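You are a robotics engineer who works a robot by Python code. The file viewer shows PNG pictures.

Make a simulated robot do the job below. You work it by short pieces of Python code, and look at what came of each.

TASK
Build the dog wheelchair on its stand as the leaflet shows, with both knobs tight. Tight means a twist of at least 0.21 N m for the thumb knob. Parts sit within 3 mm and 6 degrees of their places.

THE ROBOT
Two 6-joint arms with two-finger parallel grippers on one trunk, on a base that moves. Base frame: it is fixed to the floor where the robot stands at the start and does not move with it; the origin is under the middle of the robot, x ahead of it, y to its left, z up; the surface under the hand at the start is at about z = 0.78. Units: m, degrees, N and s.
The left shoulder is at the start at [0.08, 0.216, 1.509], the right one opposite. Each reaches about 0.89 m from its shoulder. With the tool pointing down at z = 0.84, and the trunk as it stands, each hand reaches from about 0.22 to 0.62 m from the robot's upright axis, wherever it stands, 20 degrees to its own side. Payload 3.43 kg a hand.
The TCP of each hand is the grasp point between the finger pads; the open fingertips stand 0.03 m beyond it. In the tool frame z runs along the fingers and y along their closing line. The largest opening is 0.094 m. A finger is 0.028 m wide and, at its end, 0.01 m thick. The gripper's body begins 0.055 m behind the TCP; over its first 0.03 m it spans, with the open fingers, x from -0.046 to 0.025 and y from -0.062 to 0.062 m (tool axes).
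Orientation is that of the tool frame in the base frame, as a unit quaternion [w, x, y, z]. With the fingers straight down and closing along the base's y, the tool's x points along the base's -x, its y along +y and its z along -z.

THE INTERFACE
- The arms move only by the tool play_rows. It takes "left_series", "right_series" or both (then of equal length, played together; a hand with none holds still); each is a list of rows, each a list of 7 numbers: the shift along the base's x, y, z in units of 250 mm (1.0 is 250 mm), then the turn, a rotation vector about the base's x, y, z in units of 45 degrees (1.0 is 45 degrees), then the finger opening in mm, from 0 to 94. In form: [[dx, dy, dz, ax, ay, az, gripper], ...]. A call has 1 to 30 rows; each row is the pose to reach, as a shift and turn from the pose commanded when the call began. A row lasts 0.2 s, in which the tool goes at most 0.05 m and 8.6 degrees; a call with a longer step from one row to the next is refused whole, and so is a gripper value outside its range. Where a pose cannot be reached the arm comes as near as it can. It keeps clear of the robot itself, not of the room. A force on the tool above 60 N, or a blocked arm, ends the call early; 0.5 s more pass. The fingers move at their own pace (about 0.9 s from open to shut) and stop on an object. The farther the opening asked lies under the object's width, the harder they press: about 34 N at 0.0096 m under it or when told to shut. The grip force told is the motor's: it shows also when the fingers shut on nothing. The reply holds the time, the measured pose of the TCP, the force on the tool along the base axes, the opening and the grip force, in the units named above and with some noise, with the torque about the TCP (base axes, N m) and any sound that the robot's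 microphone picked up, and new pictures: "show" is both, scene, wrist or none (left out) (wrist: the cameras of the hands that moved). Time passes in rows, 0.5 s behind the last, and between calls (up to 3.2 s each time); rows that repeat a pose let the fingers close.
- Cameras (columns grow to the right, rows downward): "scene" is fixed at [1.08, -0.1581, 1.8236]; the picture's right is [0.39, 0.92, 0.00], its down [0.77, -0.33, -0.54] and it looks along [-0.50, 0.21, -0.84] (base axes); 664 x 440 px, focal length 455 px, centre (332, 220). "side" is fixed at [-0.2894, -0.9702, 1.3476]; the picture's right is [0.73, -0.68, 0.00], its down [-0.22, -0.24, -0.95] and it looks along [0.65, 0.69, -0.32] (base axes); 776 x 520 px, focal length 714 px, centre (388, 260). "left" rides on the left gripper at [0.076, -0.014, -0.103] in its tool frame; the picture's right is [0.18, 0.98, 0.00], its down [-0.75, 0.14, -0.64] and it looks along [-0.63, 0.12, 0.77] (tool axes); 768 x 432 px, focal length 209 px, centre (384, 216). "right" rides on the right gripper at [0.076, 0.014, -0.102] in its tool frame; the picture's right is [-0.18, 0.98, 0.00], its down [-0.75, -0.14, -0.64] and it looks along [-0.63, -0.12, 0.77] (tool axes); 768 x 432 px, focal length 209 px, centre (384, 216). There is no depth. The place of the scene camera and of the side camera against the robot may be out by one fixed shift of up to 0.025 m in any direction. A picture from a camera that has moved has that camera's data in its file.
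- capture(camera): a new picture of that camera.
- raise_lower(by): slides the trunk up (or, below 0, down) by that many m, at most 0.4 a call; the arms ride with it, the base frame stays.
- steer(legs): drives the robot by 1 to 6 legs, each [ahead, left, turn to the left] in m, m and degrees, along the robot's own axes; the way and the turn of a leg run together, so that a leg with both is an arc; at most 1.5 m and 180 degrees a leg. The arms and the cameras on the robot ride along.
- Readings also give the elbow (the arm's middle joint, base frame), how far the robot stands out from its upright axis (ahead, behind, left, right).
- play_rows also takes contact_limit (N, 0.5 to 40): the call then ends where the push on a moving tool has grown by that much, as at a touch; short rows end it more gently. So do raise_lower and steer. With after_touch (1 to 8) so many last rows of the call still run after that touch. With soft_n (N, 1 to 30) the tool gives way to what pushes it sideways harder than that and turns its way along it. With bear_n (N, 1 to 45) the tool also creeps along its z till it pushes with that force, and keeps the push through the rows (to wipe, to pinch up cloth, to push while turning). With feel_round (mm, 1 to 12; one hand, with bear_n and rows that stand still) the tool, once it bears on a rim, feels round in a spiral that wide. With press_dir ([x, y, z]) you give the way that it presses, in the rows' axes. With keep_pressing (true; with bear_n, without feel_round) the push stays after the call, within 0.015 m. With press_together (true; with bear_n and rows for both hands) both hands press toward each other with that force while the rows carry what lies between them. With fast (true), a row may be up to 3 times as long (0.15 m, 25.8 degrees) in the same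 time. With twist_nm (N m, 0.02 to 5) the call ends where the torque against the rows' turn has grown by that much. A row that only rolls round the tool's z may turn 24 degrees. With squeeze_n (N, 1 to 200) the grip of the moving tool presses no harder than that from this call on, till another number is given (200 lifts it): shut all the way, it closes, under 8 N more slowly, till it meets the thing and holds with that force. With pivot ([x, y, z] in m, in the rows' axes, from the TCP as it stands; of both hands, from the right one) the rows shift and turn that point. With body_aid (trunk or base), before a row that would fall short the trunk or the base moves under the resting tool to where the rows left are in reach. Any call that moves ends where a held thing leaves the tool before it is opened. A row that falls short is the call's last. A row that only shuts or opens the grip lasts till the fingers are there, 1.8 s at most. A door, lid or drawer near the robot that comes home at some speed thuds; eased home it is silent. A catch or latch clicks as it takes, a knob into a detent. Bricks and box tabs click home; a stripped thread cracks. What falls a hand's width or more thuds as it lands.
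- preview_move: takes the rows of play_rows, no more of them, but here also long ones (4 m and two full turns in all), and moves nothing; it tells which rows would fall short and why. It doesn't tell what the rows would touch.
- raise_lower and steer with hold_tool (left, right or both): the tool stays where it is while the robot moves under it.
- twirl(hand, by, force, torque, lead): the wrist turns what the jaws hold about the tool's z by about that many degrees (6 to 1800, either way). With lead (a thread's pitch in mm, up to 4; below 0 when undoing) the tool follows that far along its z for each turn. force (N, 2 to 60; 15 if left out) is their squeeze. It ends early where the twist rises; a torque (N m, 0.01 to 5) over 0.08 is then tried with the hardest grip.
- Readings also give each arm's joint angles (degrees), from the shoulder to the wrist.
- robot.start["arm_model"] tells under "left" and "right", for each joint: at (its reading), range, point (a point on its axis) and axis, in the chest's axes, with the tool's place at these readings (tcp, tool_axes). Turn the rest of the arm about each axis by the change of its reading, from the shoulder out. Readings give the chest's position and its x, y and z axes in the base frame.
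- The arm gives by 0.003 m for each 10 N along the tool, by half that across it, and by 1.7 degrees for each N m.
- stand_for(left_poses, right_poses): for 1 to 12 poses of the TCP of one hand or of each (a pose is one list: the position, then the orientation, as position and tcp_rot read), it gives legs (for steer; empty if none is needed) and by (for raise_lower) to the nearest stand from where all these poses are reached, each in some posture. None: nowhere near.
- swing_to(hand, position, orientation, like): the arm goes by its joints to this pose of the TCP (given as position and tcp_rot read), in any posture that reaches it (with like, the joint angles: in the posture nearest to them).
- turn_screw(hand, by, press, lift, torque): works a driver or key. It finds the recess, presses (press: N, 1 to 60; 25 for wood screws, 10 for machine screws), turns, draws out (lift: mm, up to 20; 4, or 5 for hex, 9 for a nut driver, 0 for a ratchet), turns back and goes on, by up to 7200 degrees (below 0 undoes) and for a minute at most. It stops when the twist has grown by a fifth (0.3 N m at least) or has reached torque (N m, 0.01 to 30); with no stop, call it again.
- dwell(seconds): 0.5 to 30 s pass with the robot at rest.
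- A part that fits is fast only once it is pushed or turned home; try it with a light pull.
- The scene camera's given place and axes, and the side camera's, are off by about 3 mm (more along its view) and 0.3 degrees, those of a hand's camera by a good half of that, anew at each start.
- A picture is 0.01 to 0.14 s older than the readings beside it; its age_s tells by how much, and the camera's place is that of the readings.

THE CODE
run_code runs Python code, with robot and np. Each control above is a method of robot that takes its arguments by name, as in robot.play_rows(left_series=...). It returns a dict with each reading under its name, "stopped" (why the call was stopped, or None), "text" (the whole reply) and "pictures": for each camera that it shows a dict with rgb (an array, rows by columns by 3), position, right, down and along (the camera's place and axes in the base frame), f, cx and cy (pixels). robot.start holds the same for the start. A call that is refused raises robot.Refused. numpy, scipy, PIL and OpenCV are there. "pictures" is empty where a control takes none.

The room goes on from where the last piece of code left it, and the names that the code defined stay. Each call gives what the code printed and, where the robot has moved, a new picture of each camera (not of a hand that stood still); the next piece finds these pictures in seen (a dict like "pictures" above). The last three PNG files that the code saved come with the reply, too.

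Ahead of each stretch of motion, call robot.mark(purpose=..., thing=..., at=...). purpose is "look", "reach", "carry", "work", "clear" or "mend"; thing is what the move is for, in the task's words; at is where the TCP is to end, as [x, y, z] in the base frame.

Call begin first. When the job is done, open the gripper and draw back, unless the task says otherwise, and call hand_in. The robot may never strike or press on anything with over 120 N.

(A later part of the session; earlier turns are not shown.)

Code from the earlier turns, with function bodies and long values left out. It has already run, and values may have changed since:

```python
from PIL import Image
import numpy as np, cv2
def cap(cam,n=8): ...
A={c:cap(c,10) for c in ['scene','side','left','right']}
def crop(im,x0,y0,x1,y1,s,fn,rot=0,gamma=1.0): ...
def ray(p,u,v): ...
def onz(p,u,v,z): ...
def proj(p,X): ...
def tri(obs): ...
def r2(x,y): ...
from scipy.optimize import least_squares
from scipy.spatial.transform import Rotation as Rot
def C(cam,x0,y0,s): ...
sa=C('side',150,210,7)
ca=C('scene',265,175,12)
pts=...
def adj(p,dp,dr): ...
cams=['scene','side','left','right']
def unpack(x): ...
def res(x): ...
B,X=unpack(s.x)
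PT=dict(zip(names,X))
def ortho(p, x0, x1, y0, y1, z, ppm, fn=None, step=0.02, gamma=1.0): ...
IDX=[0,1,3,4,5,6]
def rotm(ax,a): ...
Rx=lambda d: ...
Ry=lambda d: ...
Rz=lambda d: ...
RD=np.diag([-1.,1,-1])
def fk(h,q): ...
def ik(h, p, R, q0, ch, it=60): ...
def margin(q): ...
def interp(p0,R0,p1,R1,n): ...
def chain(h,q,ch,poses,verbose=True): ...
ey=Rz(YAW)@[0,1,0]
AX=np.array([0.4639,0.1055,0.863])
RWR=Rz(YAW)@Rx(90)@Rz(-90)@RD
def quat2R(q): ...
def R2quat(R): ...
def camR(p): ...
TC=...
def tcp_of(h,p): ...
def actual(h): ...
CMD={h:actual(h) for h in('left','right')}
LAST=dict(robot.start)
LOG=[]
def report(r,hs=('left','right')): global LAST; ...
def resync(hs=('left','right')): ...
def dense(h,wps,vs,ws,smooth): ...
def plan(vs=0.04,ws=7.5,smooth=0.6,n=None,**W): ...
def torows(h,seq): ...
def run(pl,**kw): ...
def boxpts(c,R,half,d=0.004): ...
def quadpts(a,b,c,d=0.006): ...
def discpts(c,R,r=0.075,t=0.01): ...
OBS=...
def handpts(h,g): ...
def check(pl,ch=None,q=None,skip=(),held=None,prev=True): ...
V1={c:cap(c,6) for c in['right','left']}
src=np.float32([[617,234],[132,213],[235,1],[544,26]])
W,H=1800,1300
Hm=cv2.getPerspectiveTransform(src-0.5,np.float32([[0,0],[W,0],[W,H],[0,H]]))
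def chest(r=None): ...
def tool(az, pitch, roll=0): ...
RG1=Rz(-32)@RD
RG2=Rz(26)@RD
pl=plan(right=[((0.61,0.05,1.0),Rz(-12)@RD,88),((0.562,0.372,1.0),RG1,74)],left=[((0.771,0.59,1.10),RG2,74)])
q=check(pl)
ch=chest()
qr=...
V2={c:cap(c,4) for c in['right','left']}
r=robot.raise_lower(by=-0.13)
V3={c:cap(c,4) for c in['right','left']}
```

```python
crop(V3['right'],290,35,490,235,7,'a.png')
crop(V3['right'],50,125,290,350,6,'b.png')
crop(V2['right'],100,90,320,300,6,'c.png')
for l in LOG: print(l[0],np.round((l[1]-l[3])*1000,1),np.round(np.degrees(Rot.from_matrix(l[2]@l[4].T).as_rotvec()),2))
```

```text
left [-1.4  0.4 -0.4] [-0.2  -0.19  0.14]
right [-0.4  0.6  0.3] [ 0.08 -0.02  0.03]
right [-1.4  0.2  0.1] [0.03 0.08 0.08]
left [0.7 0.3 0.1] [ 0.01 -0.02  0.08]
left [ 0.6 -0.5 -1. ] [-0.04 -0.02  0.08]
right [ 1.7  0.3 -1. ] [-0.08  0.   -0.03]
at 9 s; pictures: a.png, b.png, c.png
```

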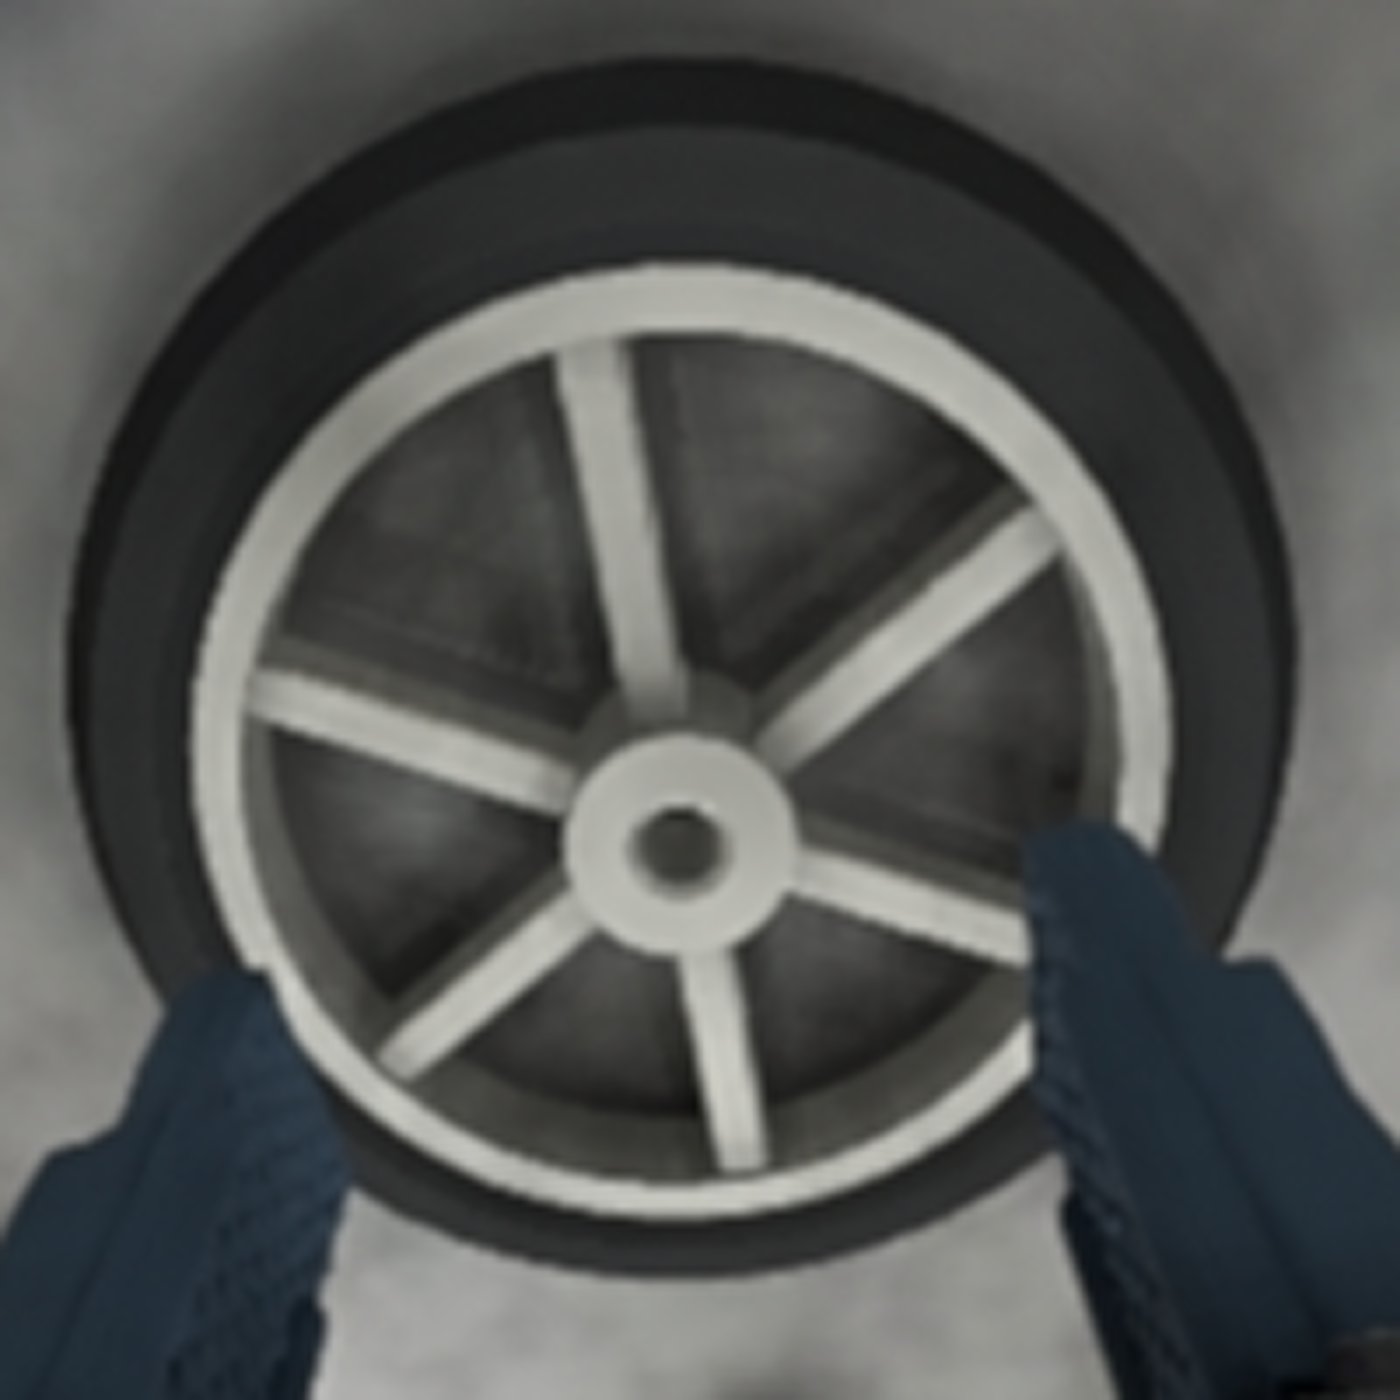

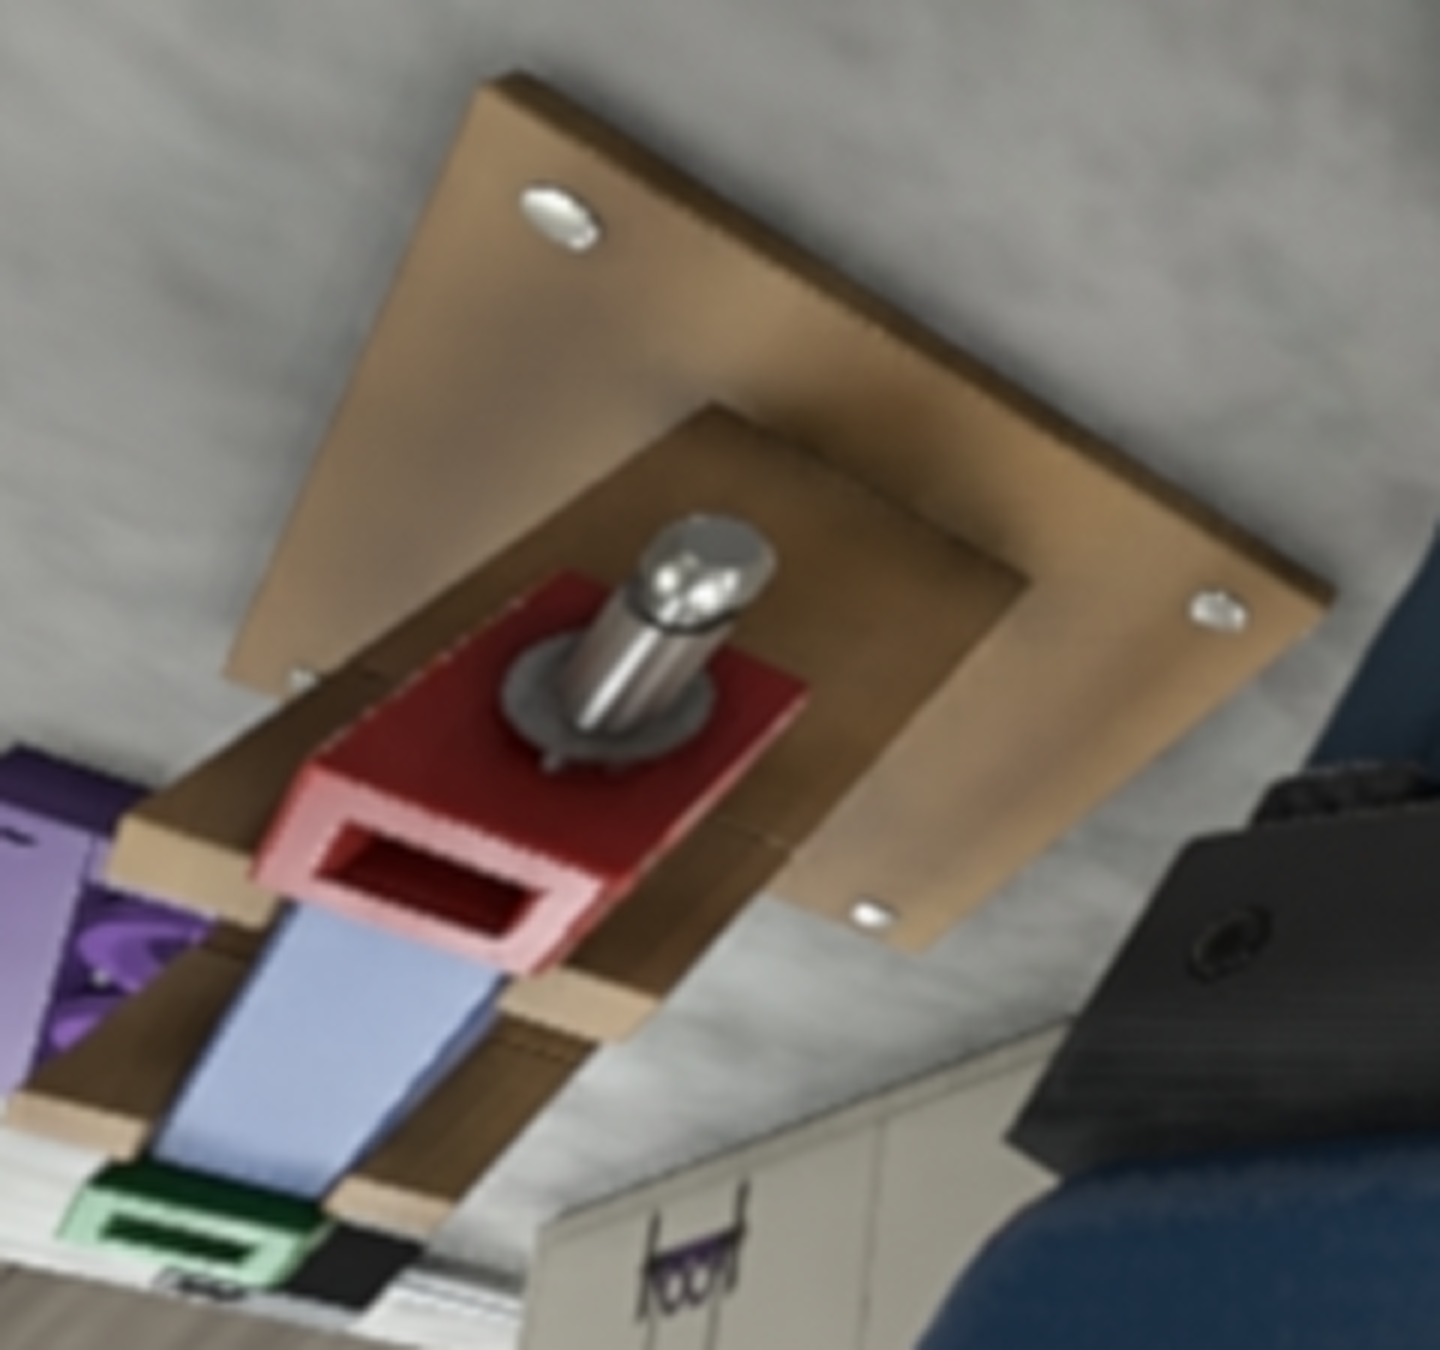

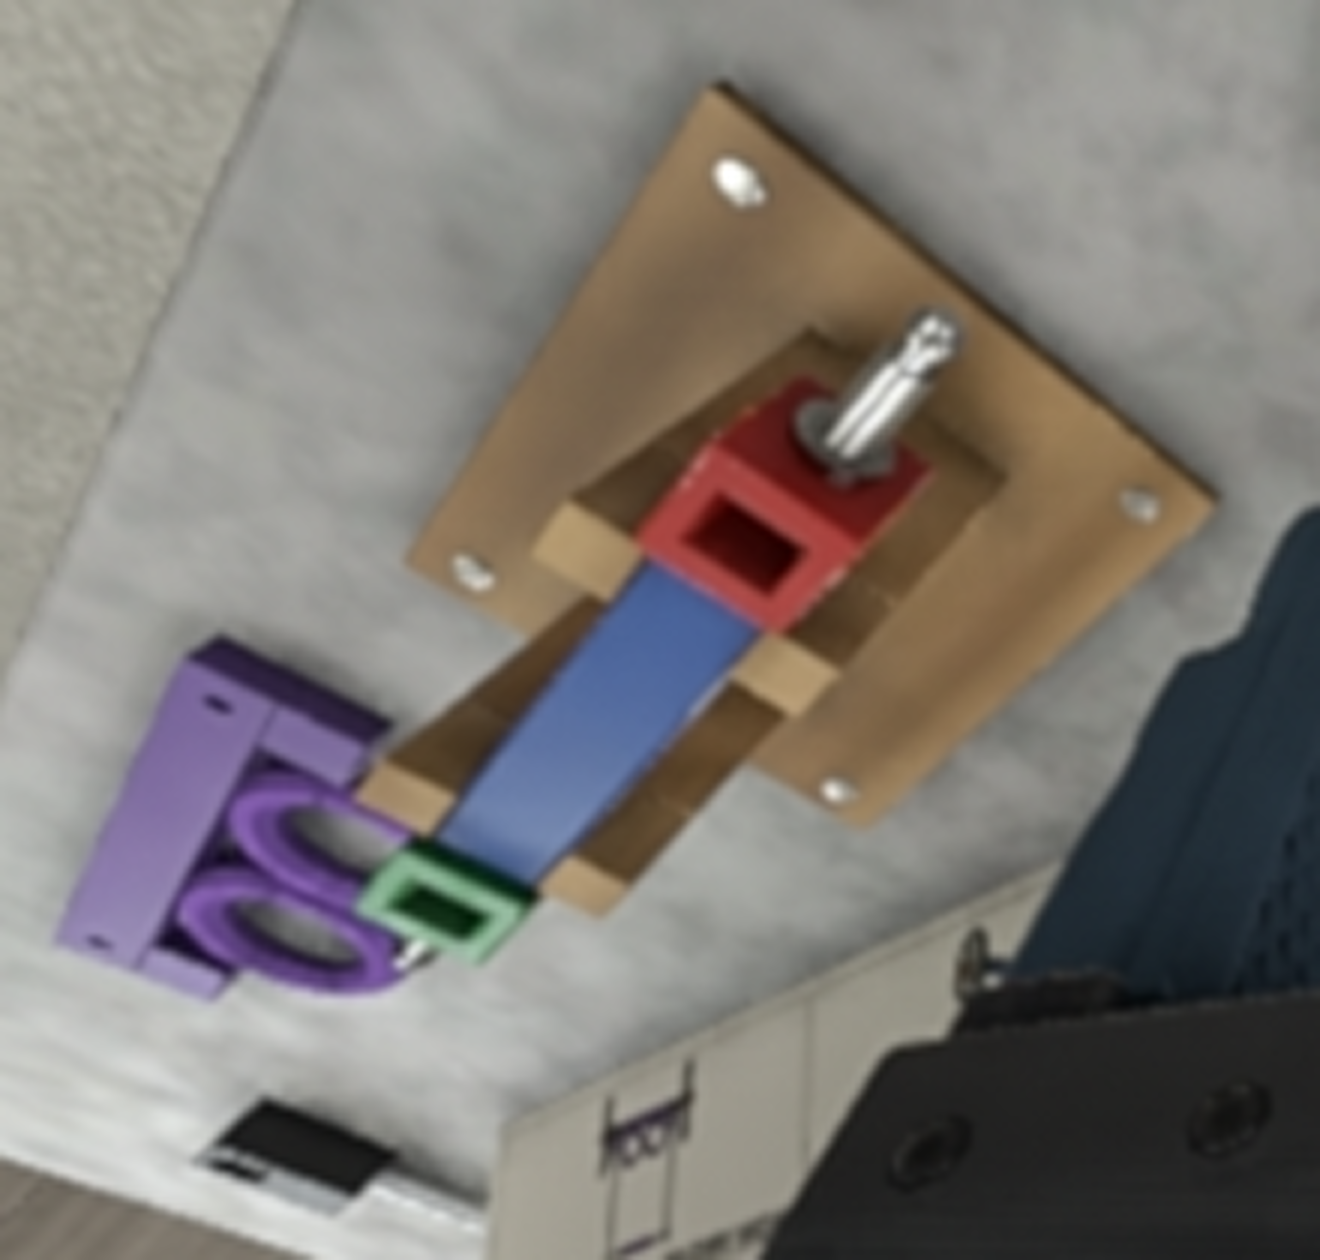

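```python
from scipy.ndimage import map_coordinates
VIEWS={'scene':('scene',A['scene']),'side':('side',A['side']),'left':('left',A['left']),'right':('right',A['right']),
 'r2':('right',V2['right']),'r3':('right',V3['right']),'l1':('left',V1['left']),'l2':('left',V2['left']),'l3':('left',V3['left'])}
def blob(p,u,v,rad=3,dark=True):
    g=p['f32'].mean(2)
    for it in range(3):
        yy,xx=np.mgrid[int(v-rad-1):int(v+rad+2),int(u-rad-1):int(u+rad+2)];m=((xx+.5-u)**2+(yy+.5-v)**2)<=rad*rad;a=g[yy,xx]*(-1 if dark else 1)
        w=np.clip(a-(a[m].max()+np.percentile(a[m],20))/2,0,None)*m;u=((xx+.5)*w).sum()/w.sum();v=((yy+.5)*w).sum()/w.sum()
    return u,v
r3a=C('r3',290,35,7);r3b=C('r3',50,125,6);r2c=C('r2',100,90,6)
def add(n,*o): pts.setdefault(n,[]).extend(o)
def bl(vn,u,v,rad=3,dark=True): return (vn,*blob(VIEWS[vn][1],u,v,rad,dark))
add('wheel1',r3a(682,846),bl('r2',386,114.5,5))
add('wheel2',bl('r3',602,217,4),bl('r2',536,162,3),bl('l1',209,83.5,3.5),bl('l3',314,67.5,5))
add('knob2',bl('r2',396,195.5,2.5),bl('l1',111,20,3.5))
add('screw',r3b(870,914),r2c(834,790));add('screw01',r3b(560,216),r2c(738,181),sa(711,652));add('screw11',r3b(1217,610),r2c(1138,502),ca(1243,614));add('screw00',r2c(472,570),sa(1033,840))
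add('rsock',r3b(428,882),r2c(745,541));add('gsock',r3b(177,1240),r2c(440,912))
add('sadL',r2c(217,703));add('sadR',r2c(98,941));add('rtip',r3b(712,548),r2c(938,325),ca(1440,150))
add('washer',r3b(608,695),r2c(843,434))
def camadj(vn,x,vi):
    c,p=VIEWS[vn];i=cams.index(c);e=x[3+6*i:9+6*i]
    if i<2: return adj(p,e[:3]+x[:3],e[3:])
    Rt=camR(p)@TC[c][1].T;n=x[27+6*vi[vn]:33+6*vi[vn]] if vn in vi else np.zeros(6)
    return adj(p,Rt@e[:3]+n[:3],Rt@e[3:]+n[3:])
def bundle(show=True):
    global BX,PT,B
    names=[n for n in pts if len(pts[n])>1];vi={v:i for i,v in enumerate(v for v in VIEWS if VIEWS[v][0] in('left','right'))};n0=27+6*len(vi)
    X0=np.array([tri([(VIEWS[c][1],u,v) for c,u,v in pts[n]])[0] for n in names])
    ob={v:[(i,u,w) for i,n in enumerate(names) for c,u,w in pts[n] if c==v] for v in VIEWS}
    ob={v:(np.array([o[0] for o in l]),np.array([o[1:] for o in l])) for v,l in ob.items() if l}
    sig=np.r_[[0.015]*3,np.concatenate([np.r_[[0.003*k]*3,[np.radians(0.3*k)]*3] for k in(1,1,.4,.4)]),np.tile([0.0008]*3+[np.radians(0.08)]*3,len(vi))]
    def res(x):
        X=x[n0:].reshape(-1,3)
        return np.concatenate([x[:n0]/sig]+[((proj(camadj(v,x,vi),X[i])-uv)/0.35).ravel() for v,(i,uv) in ob.items()])
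    s=least_squares(res,np.r_[np.zeros(n0),X0.ravel()],loss='soft_l1',x_scale=0.001,max_nfev=40)
    BX=s.x;PT=dict(zip(names,s.x[n0:].reshape(-1,3)));B={v:camadj(v,s.x,vi) for v in VIEWS}
    print('shift',s.x[:3],'left mount',s.x[15:21],'right mount',s.x[21:27])
    if show:
        for n in (names if show is True else show): print(n,PT[n],[(c,np.round(proj(B[c],PT[n])-[u,v],1).tolist()) for c,u,v in pts[n]])
def cal(h,p):
    VIEWS['_']=(h,p);q=camadj('_',BX,{});del VIEWS['_'];return q
bundle(['wheel1','wheel2','knob2','screw','screw01','screw11','screw00','rsock','gsock','rtip','gtip','washer','sadL','sadR'])
for v in['r2','r3','l1','l2','l3']: print(v,(B[v]['position']-cal(*VIEWS[v])['position'])*1000)
ortho(cal('right',V3['right']),0.48,0.645,0.29,0.455,0.794,8000,'a.png',0.01)
```

```text
shift [-0.0035  0.0042 -0.0118] left mount [ 0.0003 -0.001  -0.0004  0.0003  0.0004  0.0005] right mount [ 0.0012  0.0002  0.0004  0.0016  0.0004 -0.0014]
wheel1 [0.5607 0.3716 0.8011] [('scene', [0.2, -0.2]), ('left', [0.2, 0.0]), ('r3', [-0.3, -0.1]), ('r2', [0.1, 0.8])]
wheel2 [0.7695 0.495  0.8014] [('scene', [0.3, -0.1]), ('left', [0.0, 0.1]), ('side', [-0.3, 0.3]), ('r3', [0.1, 0.1]), ('r2', [-0.2, -0.1]), ('l1', [0.1, -0.2]), ('l3', [-0.2, 0.0])]
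knob2 [0.7093 0.3692 0.7964] [('scene', [-0.1, 0.2]), ('left', [-0.9, -0.1]), ('side', [0.1, -0.0]), ('r2', [47.7, -13.2]), ('l1', [-0.1, 0.0])]
screw [0.5118 0.0167 0.7872] [('scene', [-0.8, 0.2]), ('side', [-0.1, -0.5]), ('right', [-0.1, -0.4]), ('r3', [0.1, 0.2]), ('r2', [0.3, -0.2])]
screw01 [0.4125 0.1932 0.7864] [('r3', [-0.1, -0.2]), ('r2', [0.1, 0.1]), ('side', [0.5, -0.0])]
screw11 [0.5225 0.1867 0.7867] [('r3', [0.1, -0.1]), ('r2', [-0.2, 0.2]), ('scene', [0.2, 0.0])]
screw00 [0.4024 0.0247 0.7867] [('r2', [-0.1, -0.3]), ('side', [0.3, -0.1])]
rsock [0.4678 0.1907 0.8812] [('scene', [0.2, 0.1]), ('side', [-0.7, 0.1]), ('r3', [0.1, -0.0]), ('r2', [-0.2, 0.3])]
gsock [0.458  0.0211 0.8817] [('scene', [0.1, 0.3]), ('side', [-0.0, -0.0]), ('r3', [0.1, 0.2]), ('r2', [-0.4, -0.3])]
rtip [0.4708 0.2497 0.8627] [('r3', [0.1, 0.2]), ('r2', [0.1, -0.3]), ('scene', [-1.0, -0.3])]
gtip [ 0.4545 -0.0405  0.8638] [('scene', [-0.0, 0.1]), ('side', [-0.0, -0.0])]
washer [0.4689 0.2136 0.8637] [('r3', [-0.1, -0.2]), ('r2', [0.3, 0.4])]
sadL [ 0.3654 -0.0827  0.7923] [('scene', [-0.0, 0.1]), ('side', [-0.1, -0.0]), ('r2', [0.0, 0.0])]
sadR [ 0.3597 -0.2526  0.7924] [('scene', [0.2, 0.0]), ('side', [0.1, 0.0]), ('r2', [-0.1, -0.0])]
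r2 [ 1.1058  0.2275 -0.1915]
r3 [-1.6231  0.2335  0.0402]
l1 [-0.5569 -0.0164 -0.0237]
l2 [0. 0. 0.]
l3 [ 0.5833 -0.8299  0.2071]
at 9 s; pictures: a.png
```

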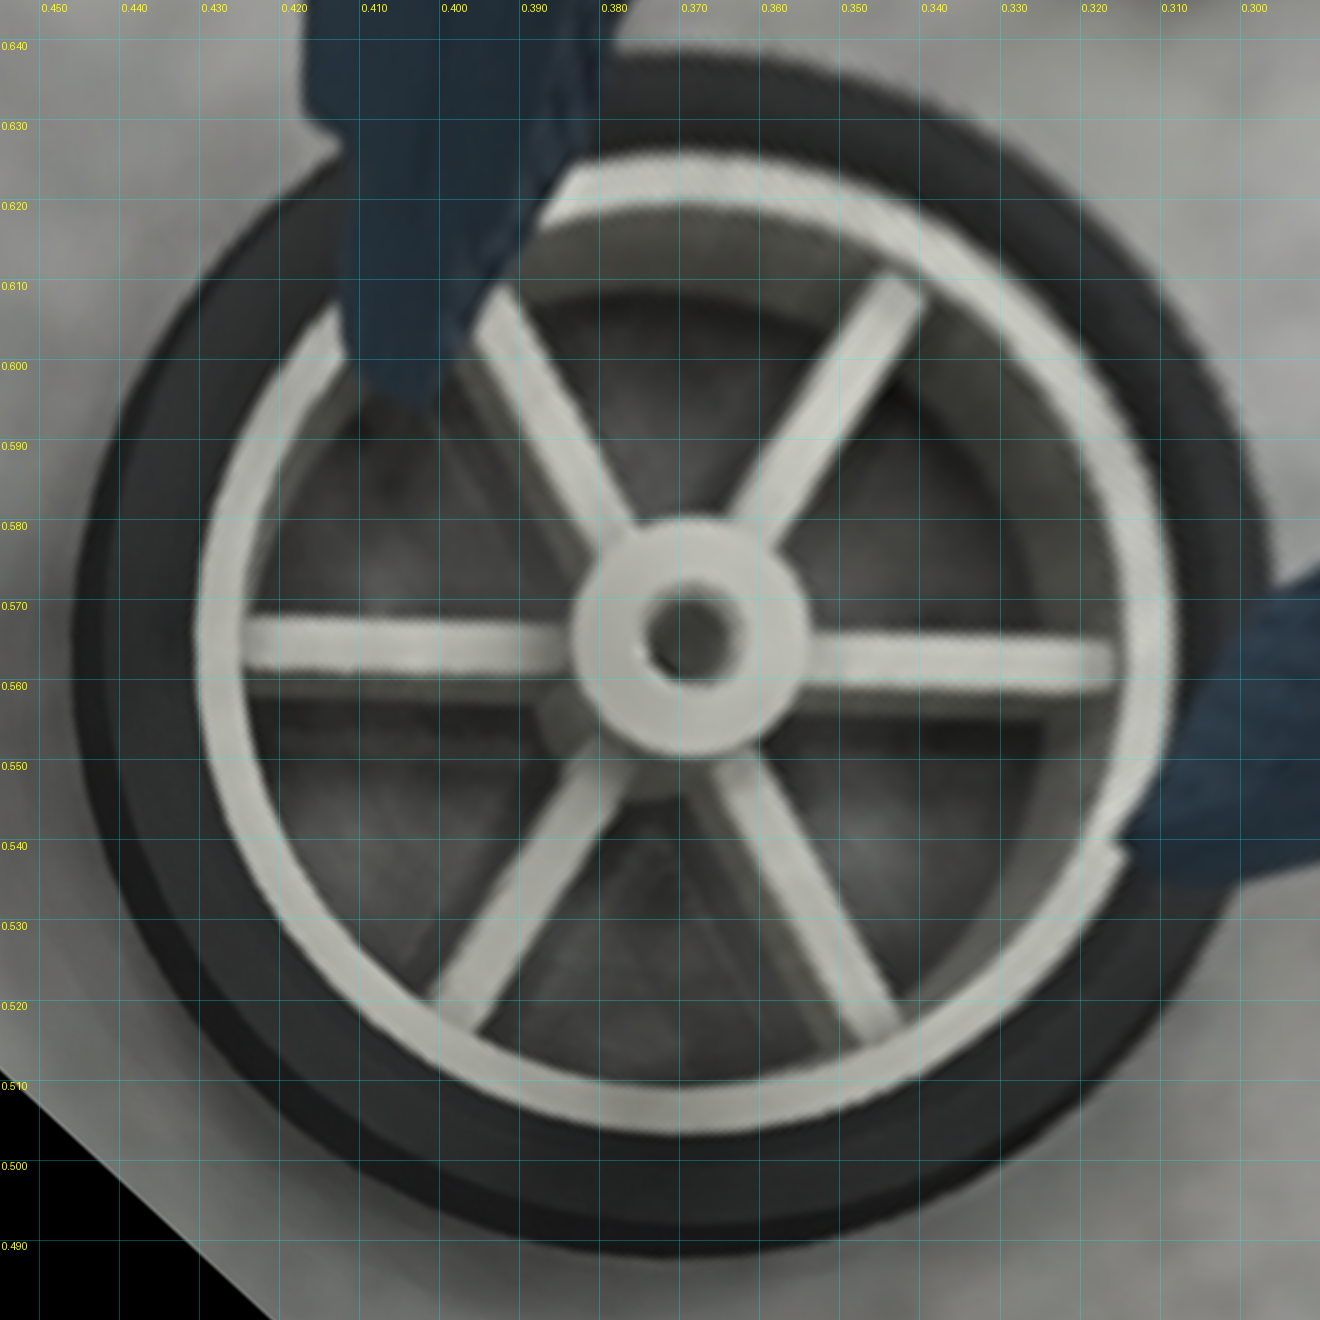

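```python
o=[x for x in pts['knob2'] if x[0]=='r2'][0];pts['knob2'].remove(o);add('knob1',o)
bundle(['wheel1','knob1','knob2'])
def best(h,vn):
    # TCP pose from a view that is in the bundle
    p=VIEWS[vn][1];t,R=tcp_of(h,p);d=B[vn]['position']-cal(h,p)['position'];return t+d,R
CMD['right']=best('right','r3');print(CMD['right'][0])
W1=PT['wheel1'].copy();W1[2]=0.8125
robot.mark(purpose='reach',thing='wheel',at=W1.tolist())
pl=plan(right=[(W1+[0,0,0.04],RG1,72),(W1,RG1,72)],vs=0.012,smooth=0.4)
r=run(pl,contact_limit=6)
V4=cap('right',3)
crop(V4,240,20,540,280,5,'a.png')
```

```text
shift [-0.0034  0.0042 -0.0114] left mount [ 0.0002 -0.0011 -0.0004 -0.0004  0.0002  0.0005] right mount [ 0.0012  0.0002  0.0003  0.0016  0.0003 -0.0014]
wheel1 [0.5608 0.3716 0.8011] [('scene', [0.1, -0.1]), ('left', [0.1, -0.0]), ('r3', [-0.2, -0.1]), ('r2', [0.2, 0.7])]
knob1 [0.6755 0.2914 0.7955] [('scene', [0.2, -0.0]), ('left', [-0.0, -0.1]), ('side', [0.2, -0.0]), ('r2', [-0.1, -0.1])]
knob2 [0.7094 0.3704 0.7963] [('scene', [0.2, 0.0]), ('left', [-0.4, -0.0]), ('side', [-0.1, -0.0]), ('l1', [0.1, -0.0])]
[0.5607 0.3685 0.8706]
stopped: None | t 11.4 | base [0.1314, 0.2417, -0.2] chest z 1.3785
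 right: at [0.5595 0.3723 0.8112] cmd-act mm [ 1.2 -0.7  1.3] deg [-0.  -0.2 -0.1] F [0.9, -0.5, -0.1] T [-0.01, 0.01, 0.02] w 0.0722 gf 0.1 q [-44  22   0  67   0 -89  76]
  > right joints allow a turn about the tool's z of: [90.0, -240.0]
at 11 s; pictures: scene, right, side, a.png
```

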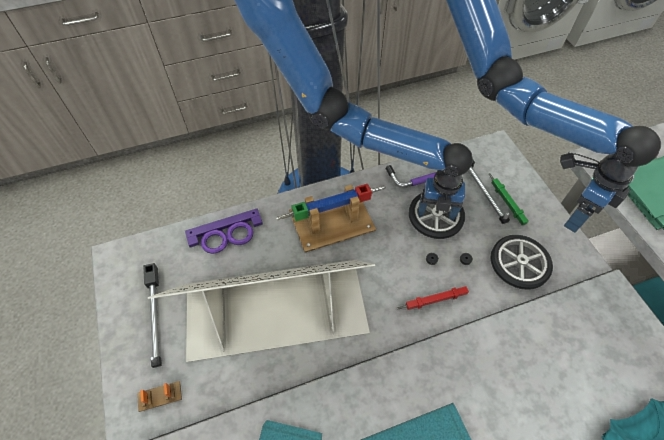

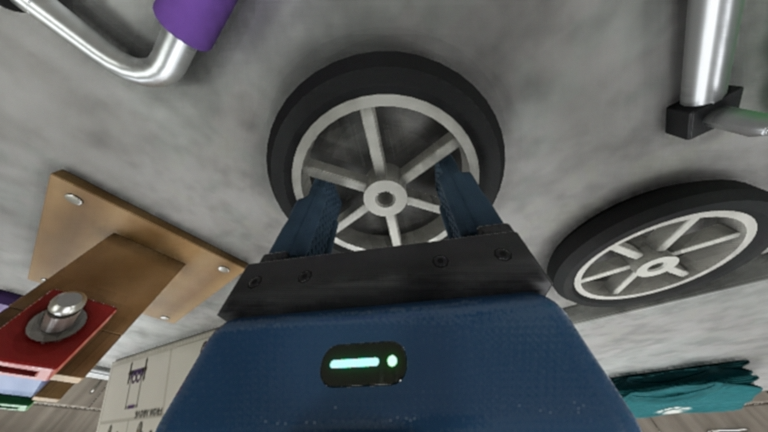

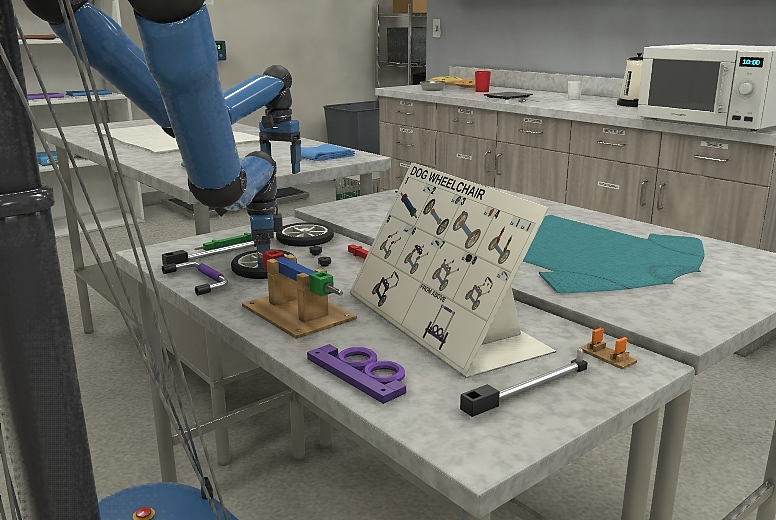

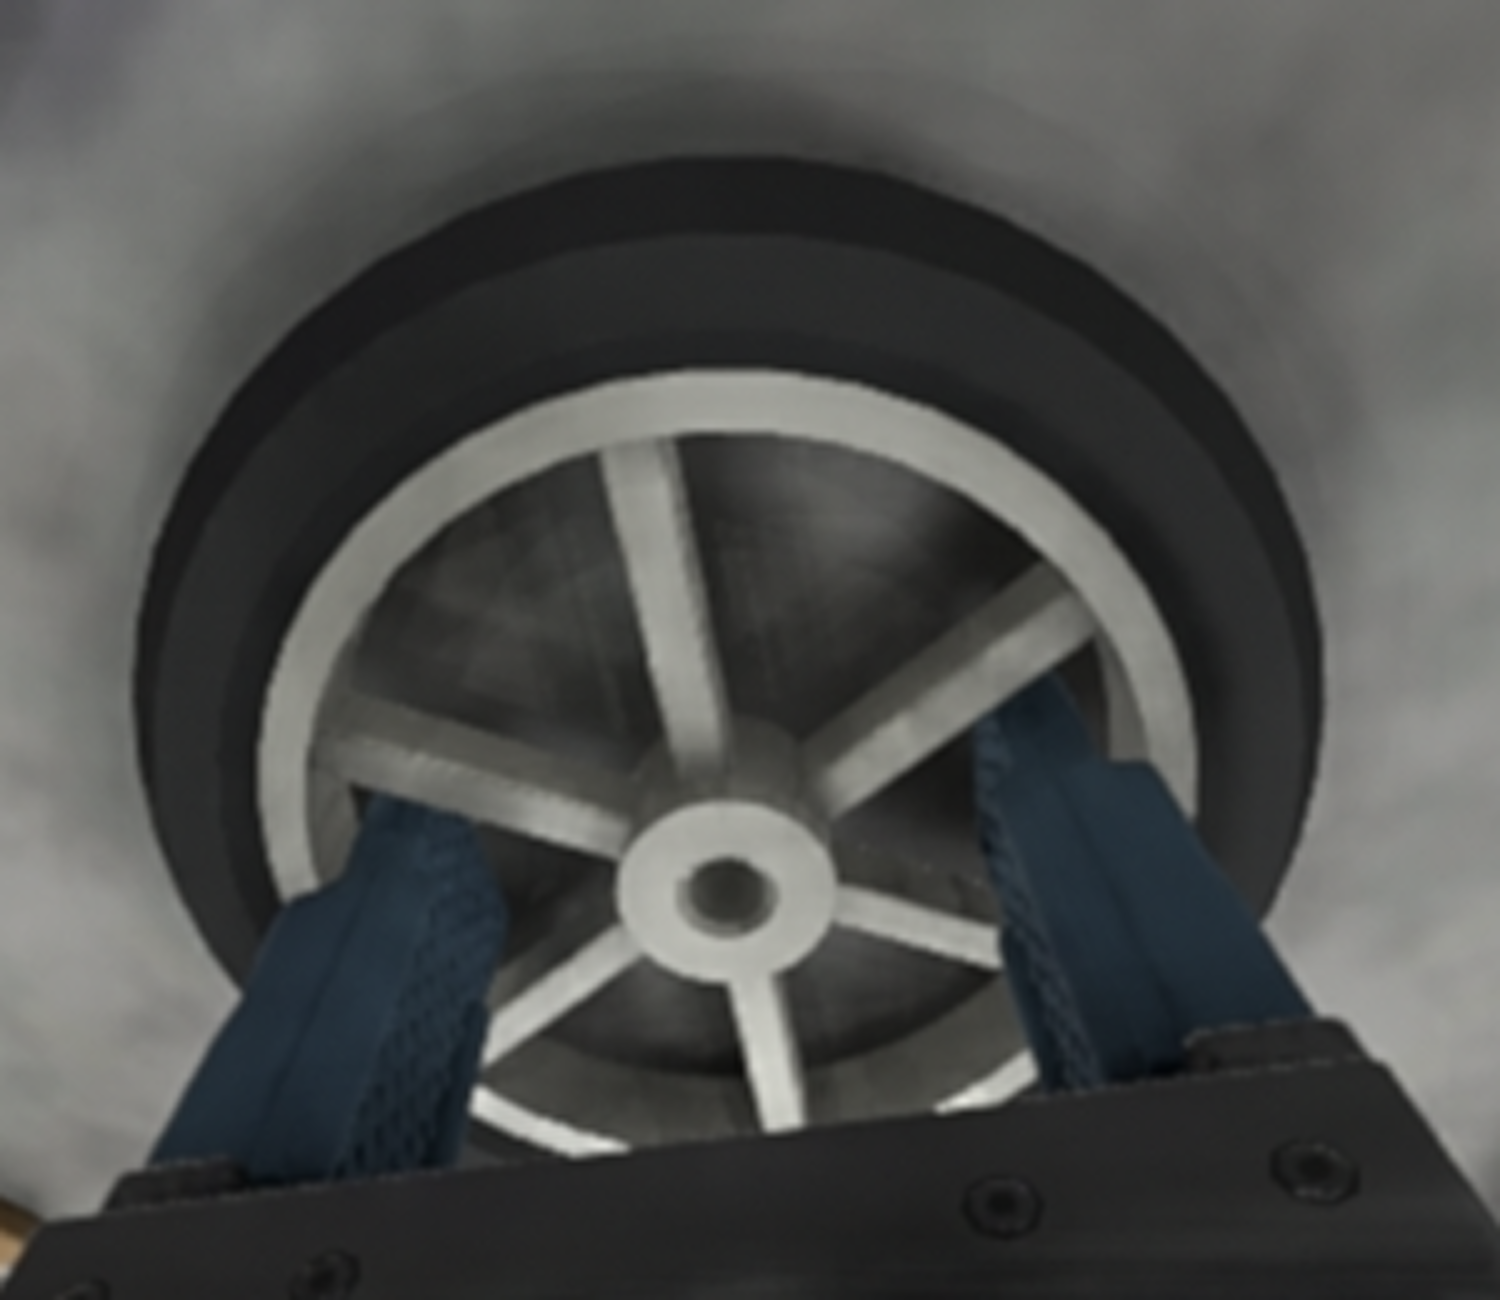

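```python
def grip(h,g,**kw):
    p,R=CMD[h];return run({h:[(p,R,g)]},**kw)
r=grip('right',0)
V5=cap('right',3)
crop(V5,240,20,540,280,4,'a.png')
```

```text
stopped: None | t 16.6 | base [0.1314, 0.2417, -0.2] chest z 1.3785
 right: at [0.5597 0.3723 0.811 ] cmd-act mm [ 1.  -0.8  1.5] deg [-0.1 -0.4  0.1] F [0.6, -0.7, 0.9] T [0.1, 0.03, -0.04] w 0.0614 gf 34.1 q [-44  23   0  67   0 -89  76]
  > right joints allow a turn about the tool's z of: [90.0, -240.0]
at 18 s; pictures: scene, right, side, a.png
```

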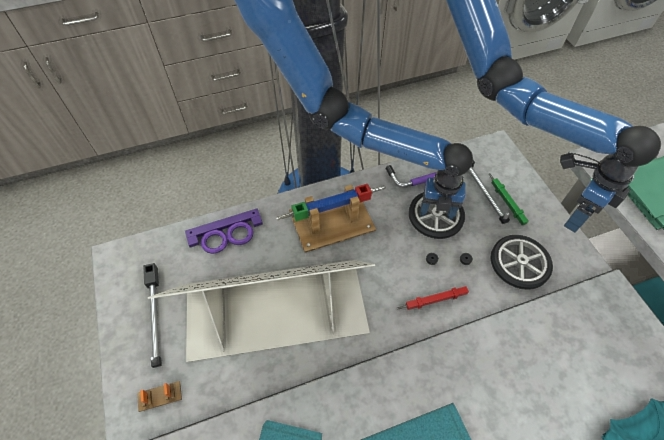

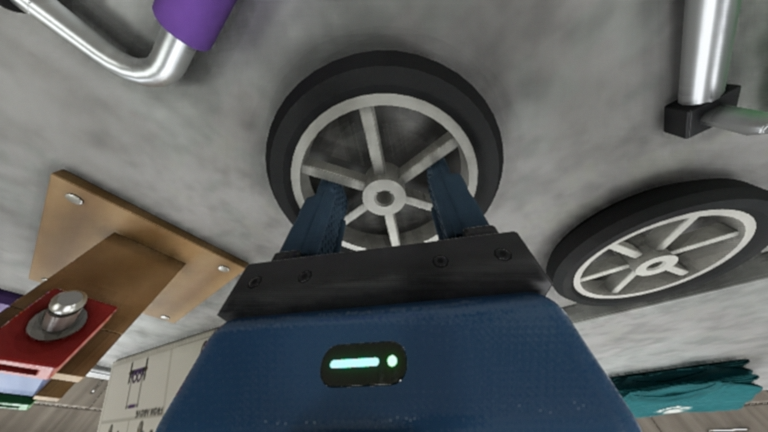

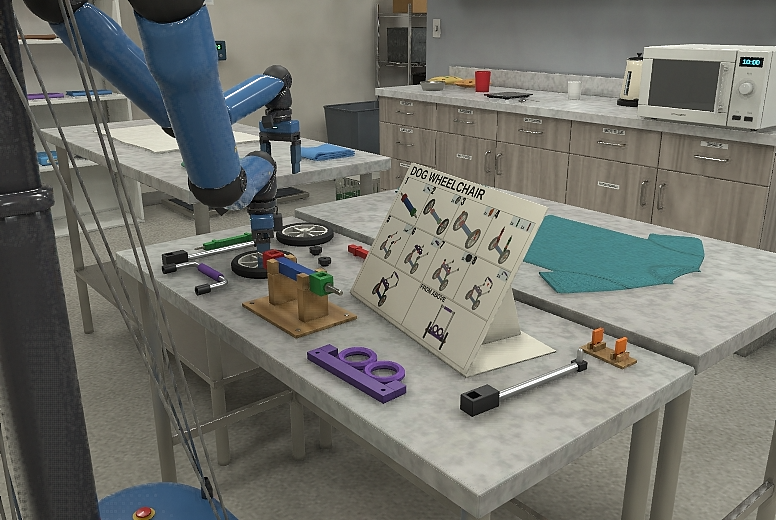

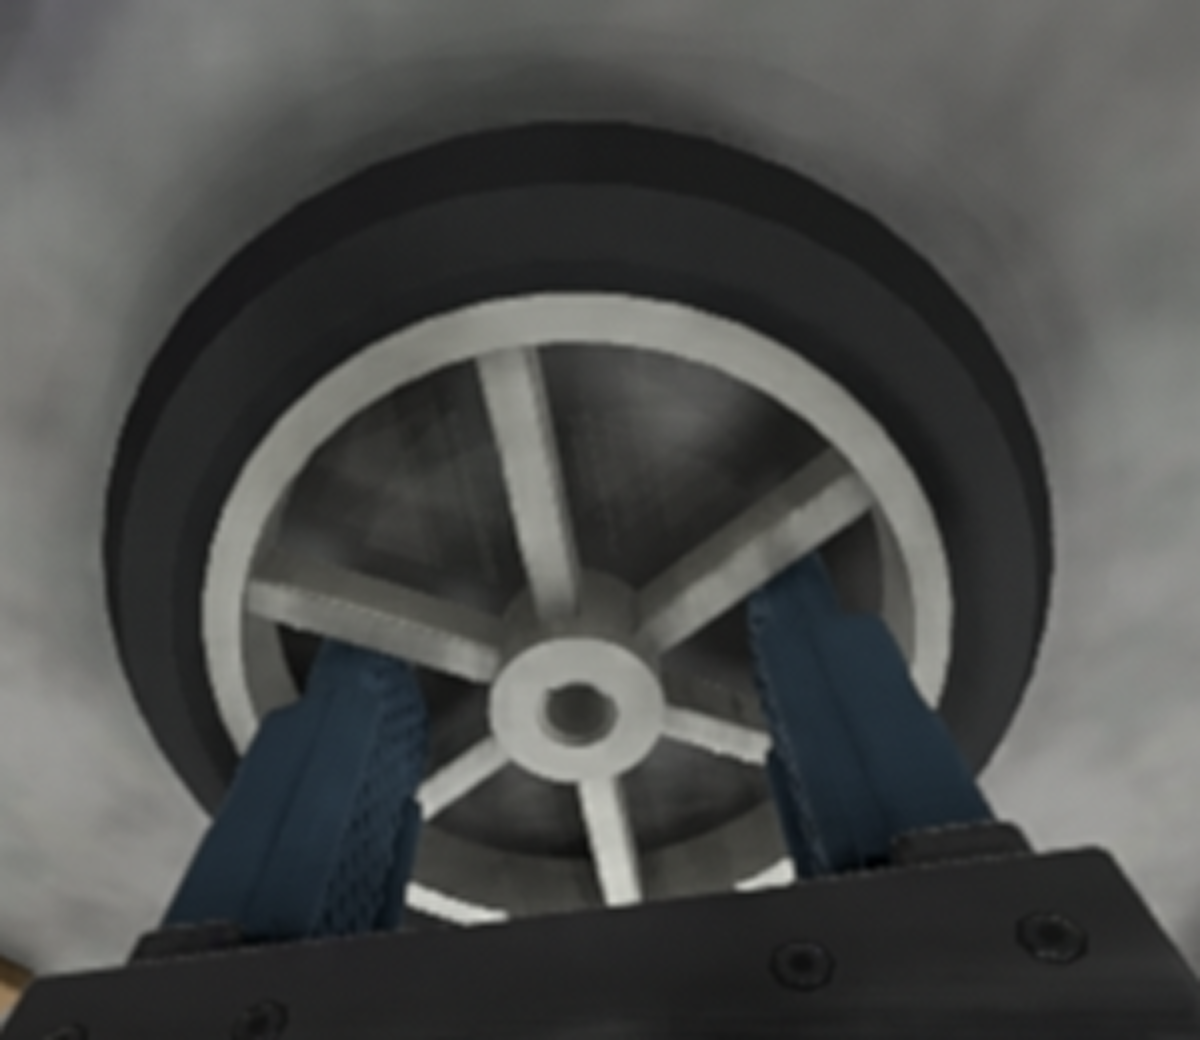

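```python
CMD['left']=best('left','l3')
WH=discpts([0,0,0.021],np.eye(3),t=0.011)
OBS.pop('wheel1')
W2=PT['wheel2'].copy();W2[2]=0.8125
pl=plan(right=[(W1+[0,0,0.05],RG1,0,0.5),((0.56,0.33,0.93),Rz(-25)@Ry(-8)@RD),((0.55,0.2,0.99),tool(0,62,10)),((0.535,0.06,1.0),tool(5,50,0))],
        left=[(CMD['left'][0],RG2,72,0.02),(W2+[0,0.02,0.11],RG2,72,0.5),(W2+[0,0,0.055],RG2,72,0.5)])
q=check(pl,held={'right':WH})
```

```text
right 14 rows; margin 5 (row 13, joint 2) err 0.0000 end q [ -6 -22 142   0 -80   1] near(mm,row): {('hand', 'table'): (10, 0), ('held', 'yoke'): (31, 0), ('held', 'table'): (8, 0)}
left 14 rows; margin 8 (row 1, joint 4) err 0.0000 end q [  4  36  55   0 -91  22] near(mm,row): {}
every row is in reach
at 20 s; pictures: scene, side
```

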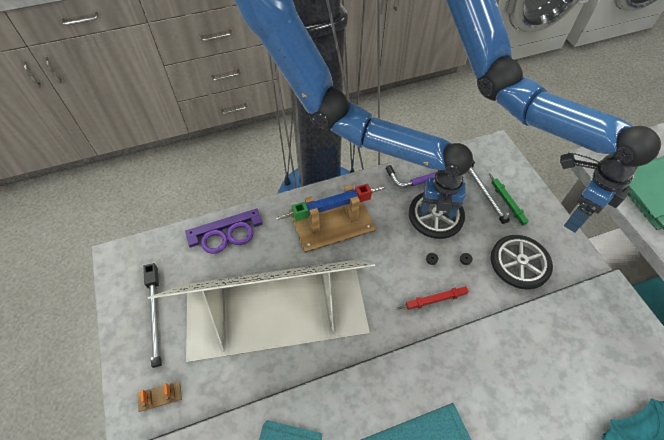

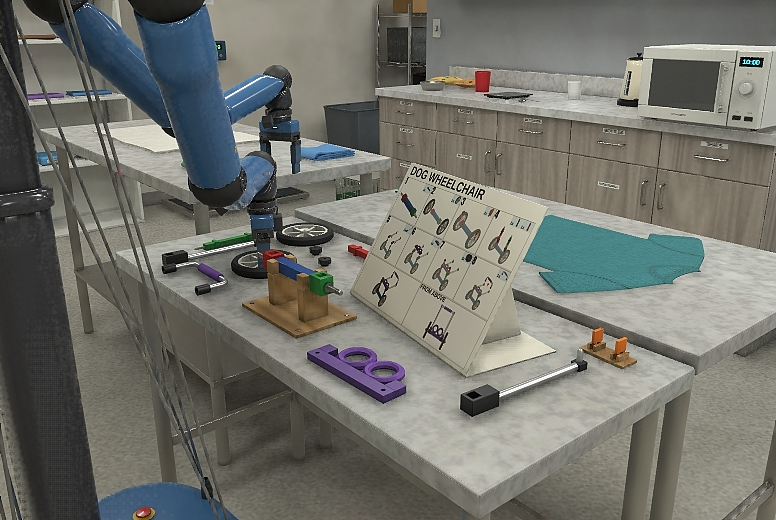

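```python
robot.mark(purpose='carry',thing='wheel',at=[0.535,0.06,1.0])
r=run(pl)
V6={c:cap(c,3) for c in['right','left']}
VIEWS['l6']=('left',V6['left'])
ortho(cal('left',V6['left']),0.69,0.85,0.415,0.575,0.8014,7000,'a.png',0.01)
```

```text
stopped: None | t 23.6 | base [0.1314, 0.2417, -0.2] chest z 1.3785
 right: at [0.5346 0.0582 0.9992] cmd-act mm [0.4 1.8 0.8] deg [ 0.2 -0.5  0.1] F [0.2, 0.4, -1.5] T [0.02, 0.02, 0.01] w 0.0609 gf 33.4 q [ -6 -21   0 142   0 -81   0]
 left: at [0.7685 0.4945 0.867 ] cmd-act mm [1.3 0.7 0.5] deg [-0.4 -0.  -0.1] F [0.8, -0.2, -0.4] T [-0.01, -0.02, -0.02] w 0.0724 gf 0.0 q [  3  35   0  56   0 -91  23]
  > left joints allow a turn about the tool's z of: [190.0, -150.0]
  > right joints allow a turn about the tool's z of: [170.0, -170.0]
at 26 s; pictures: scene, right, left, side, a.png
```

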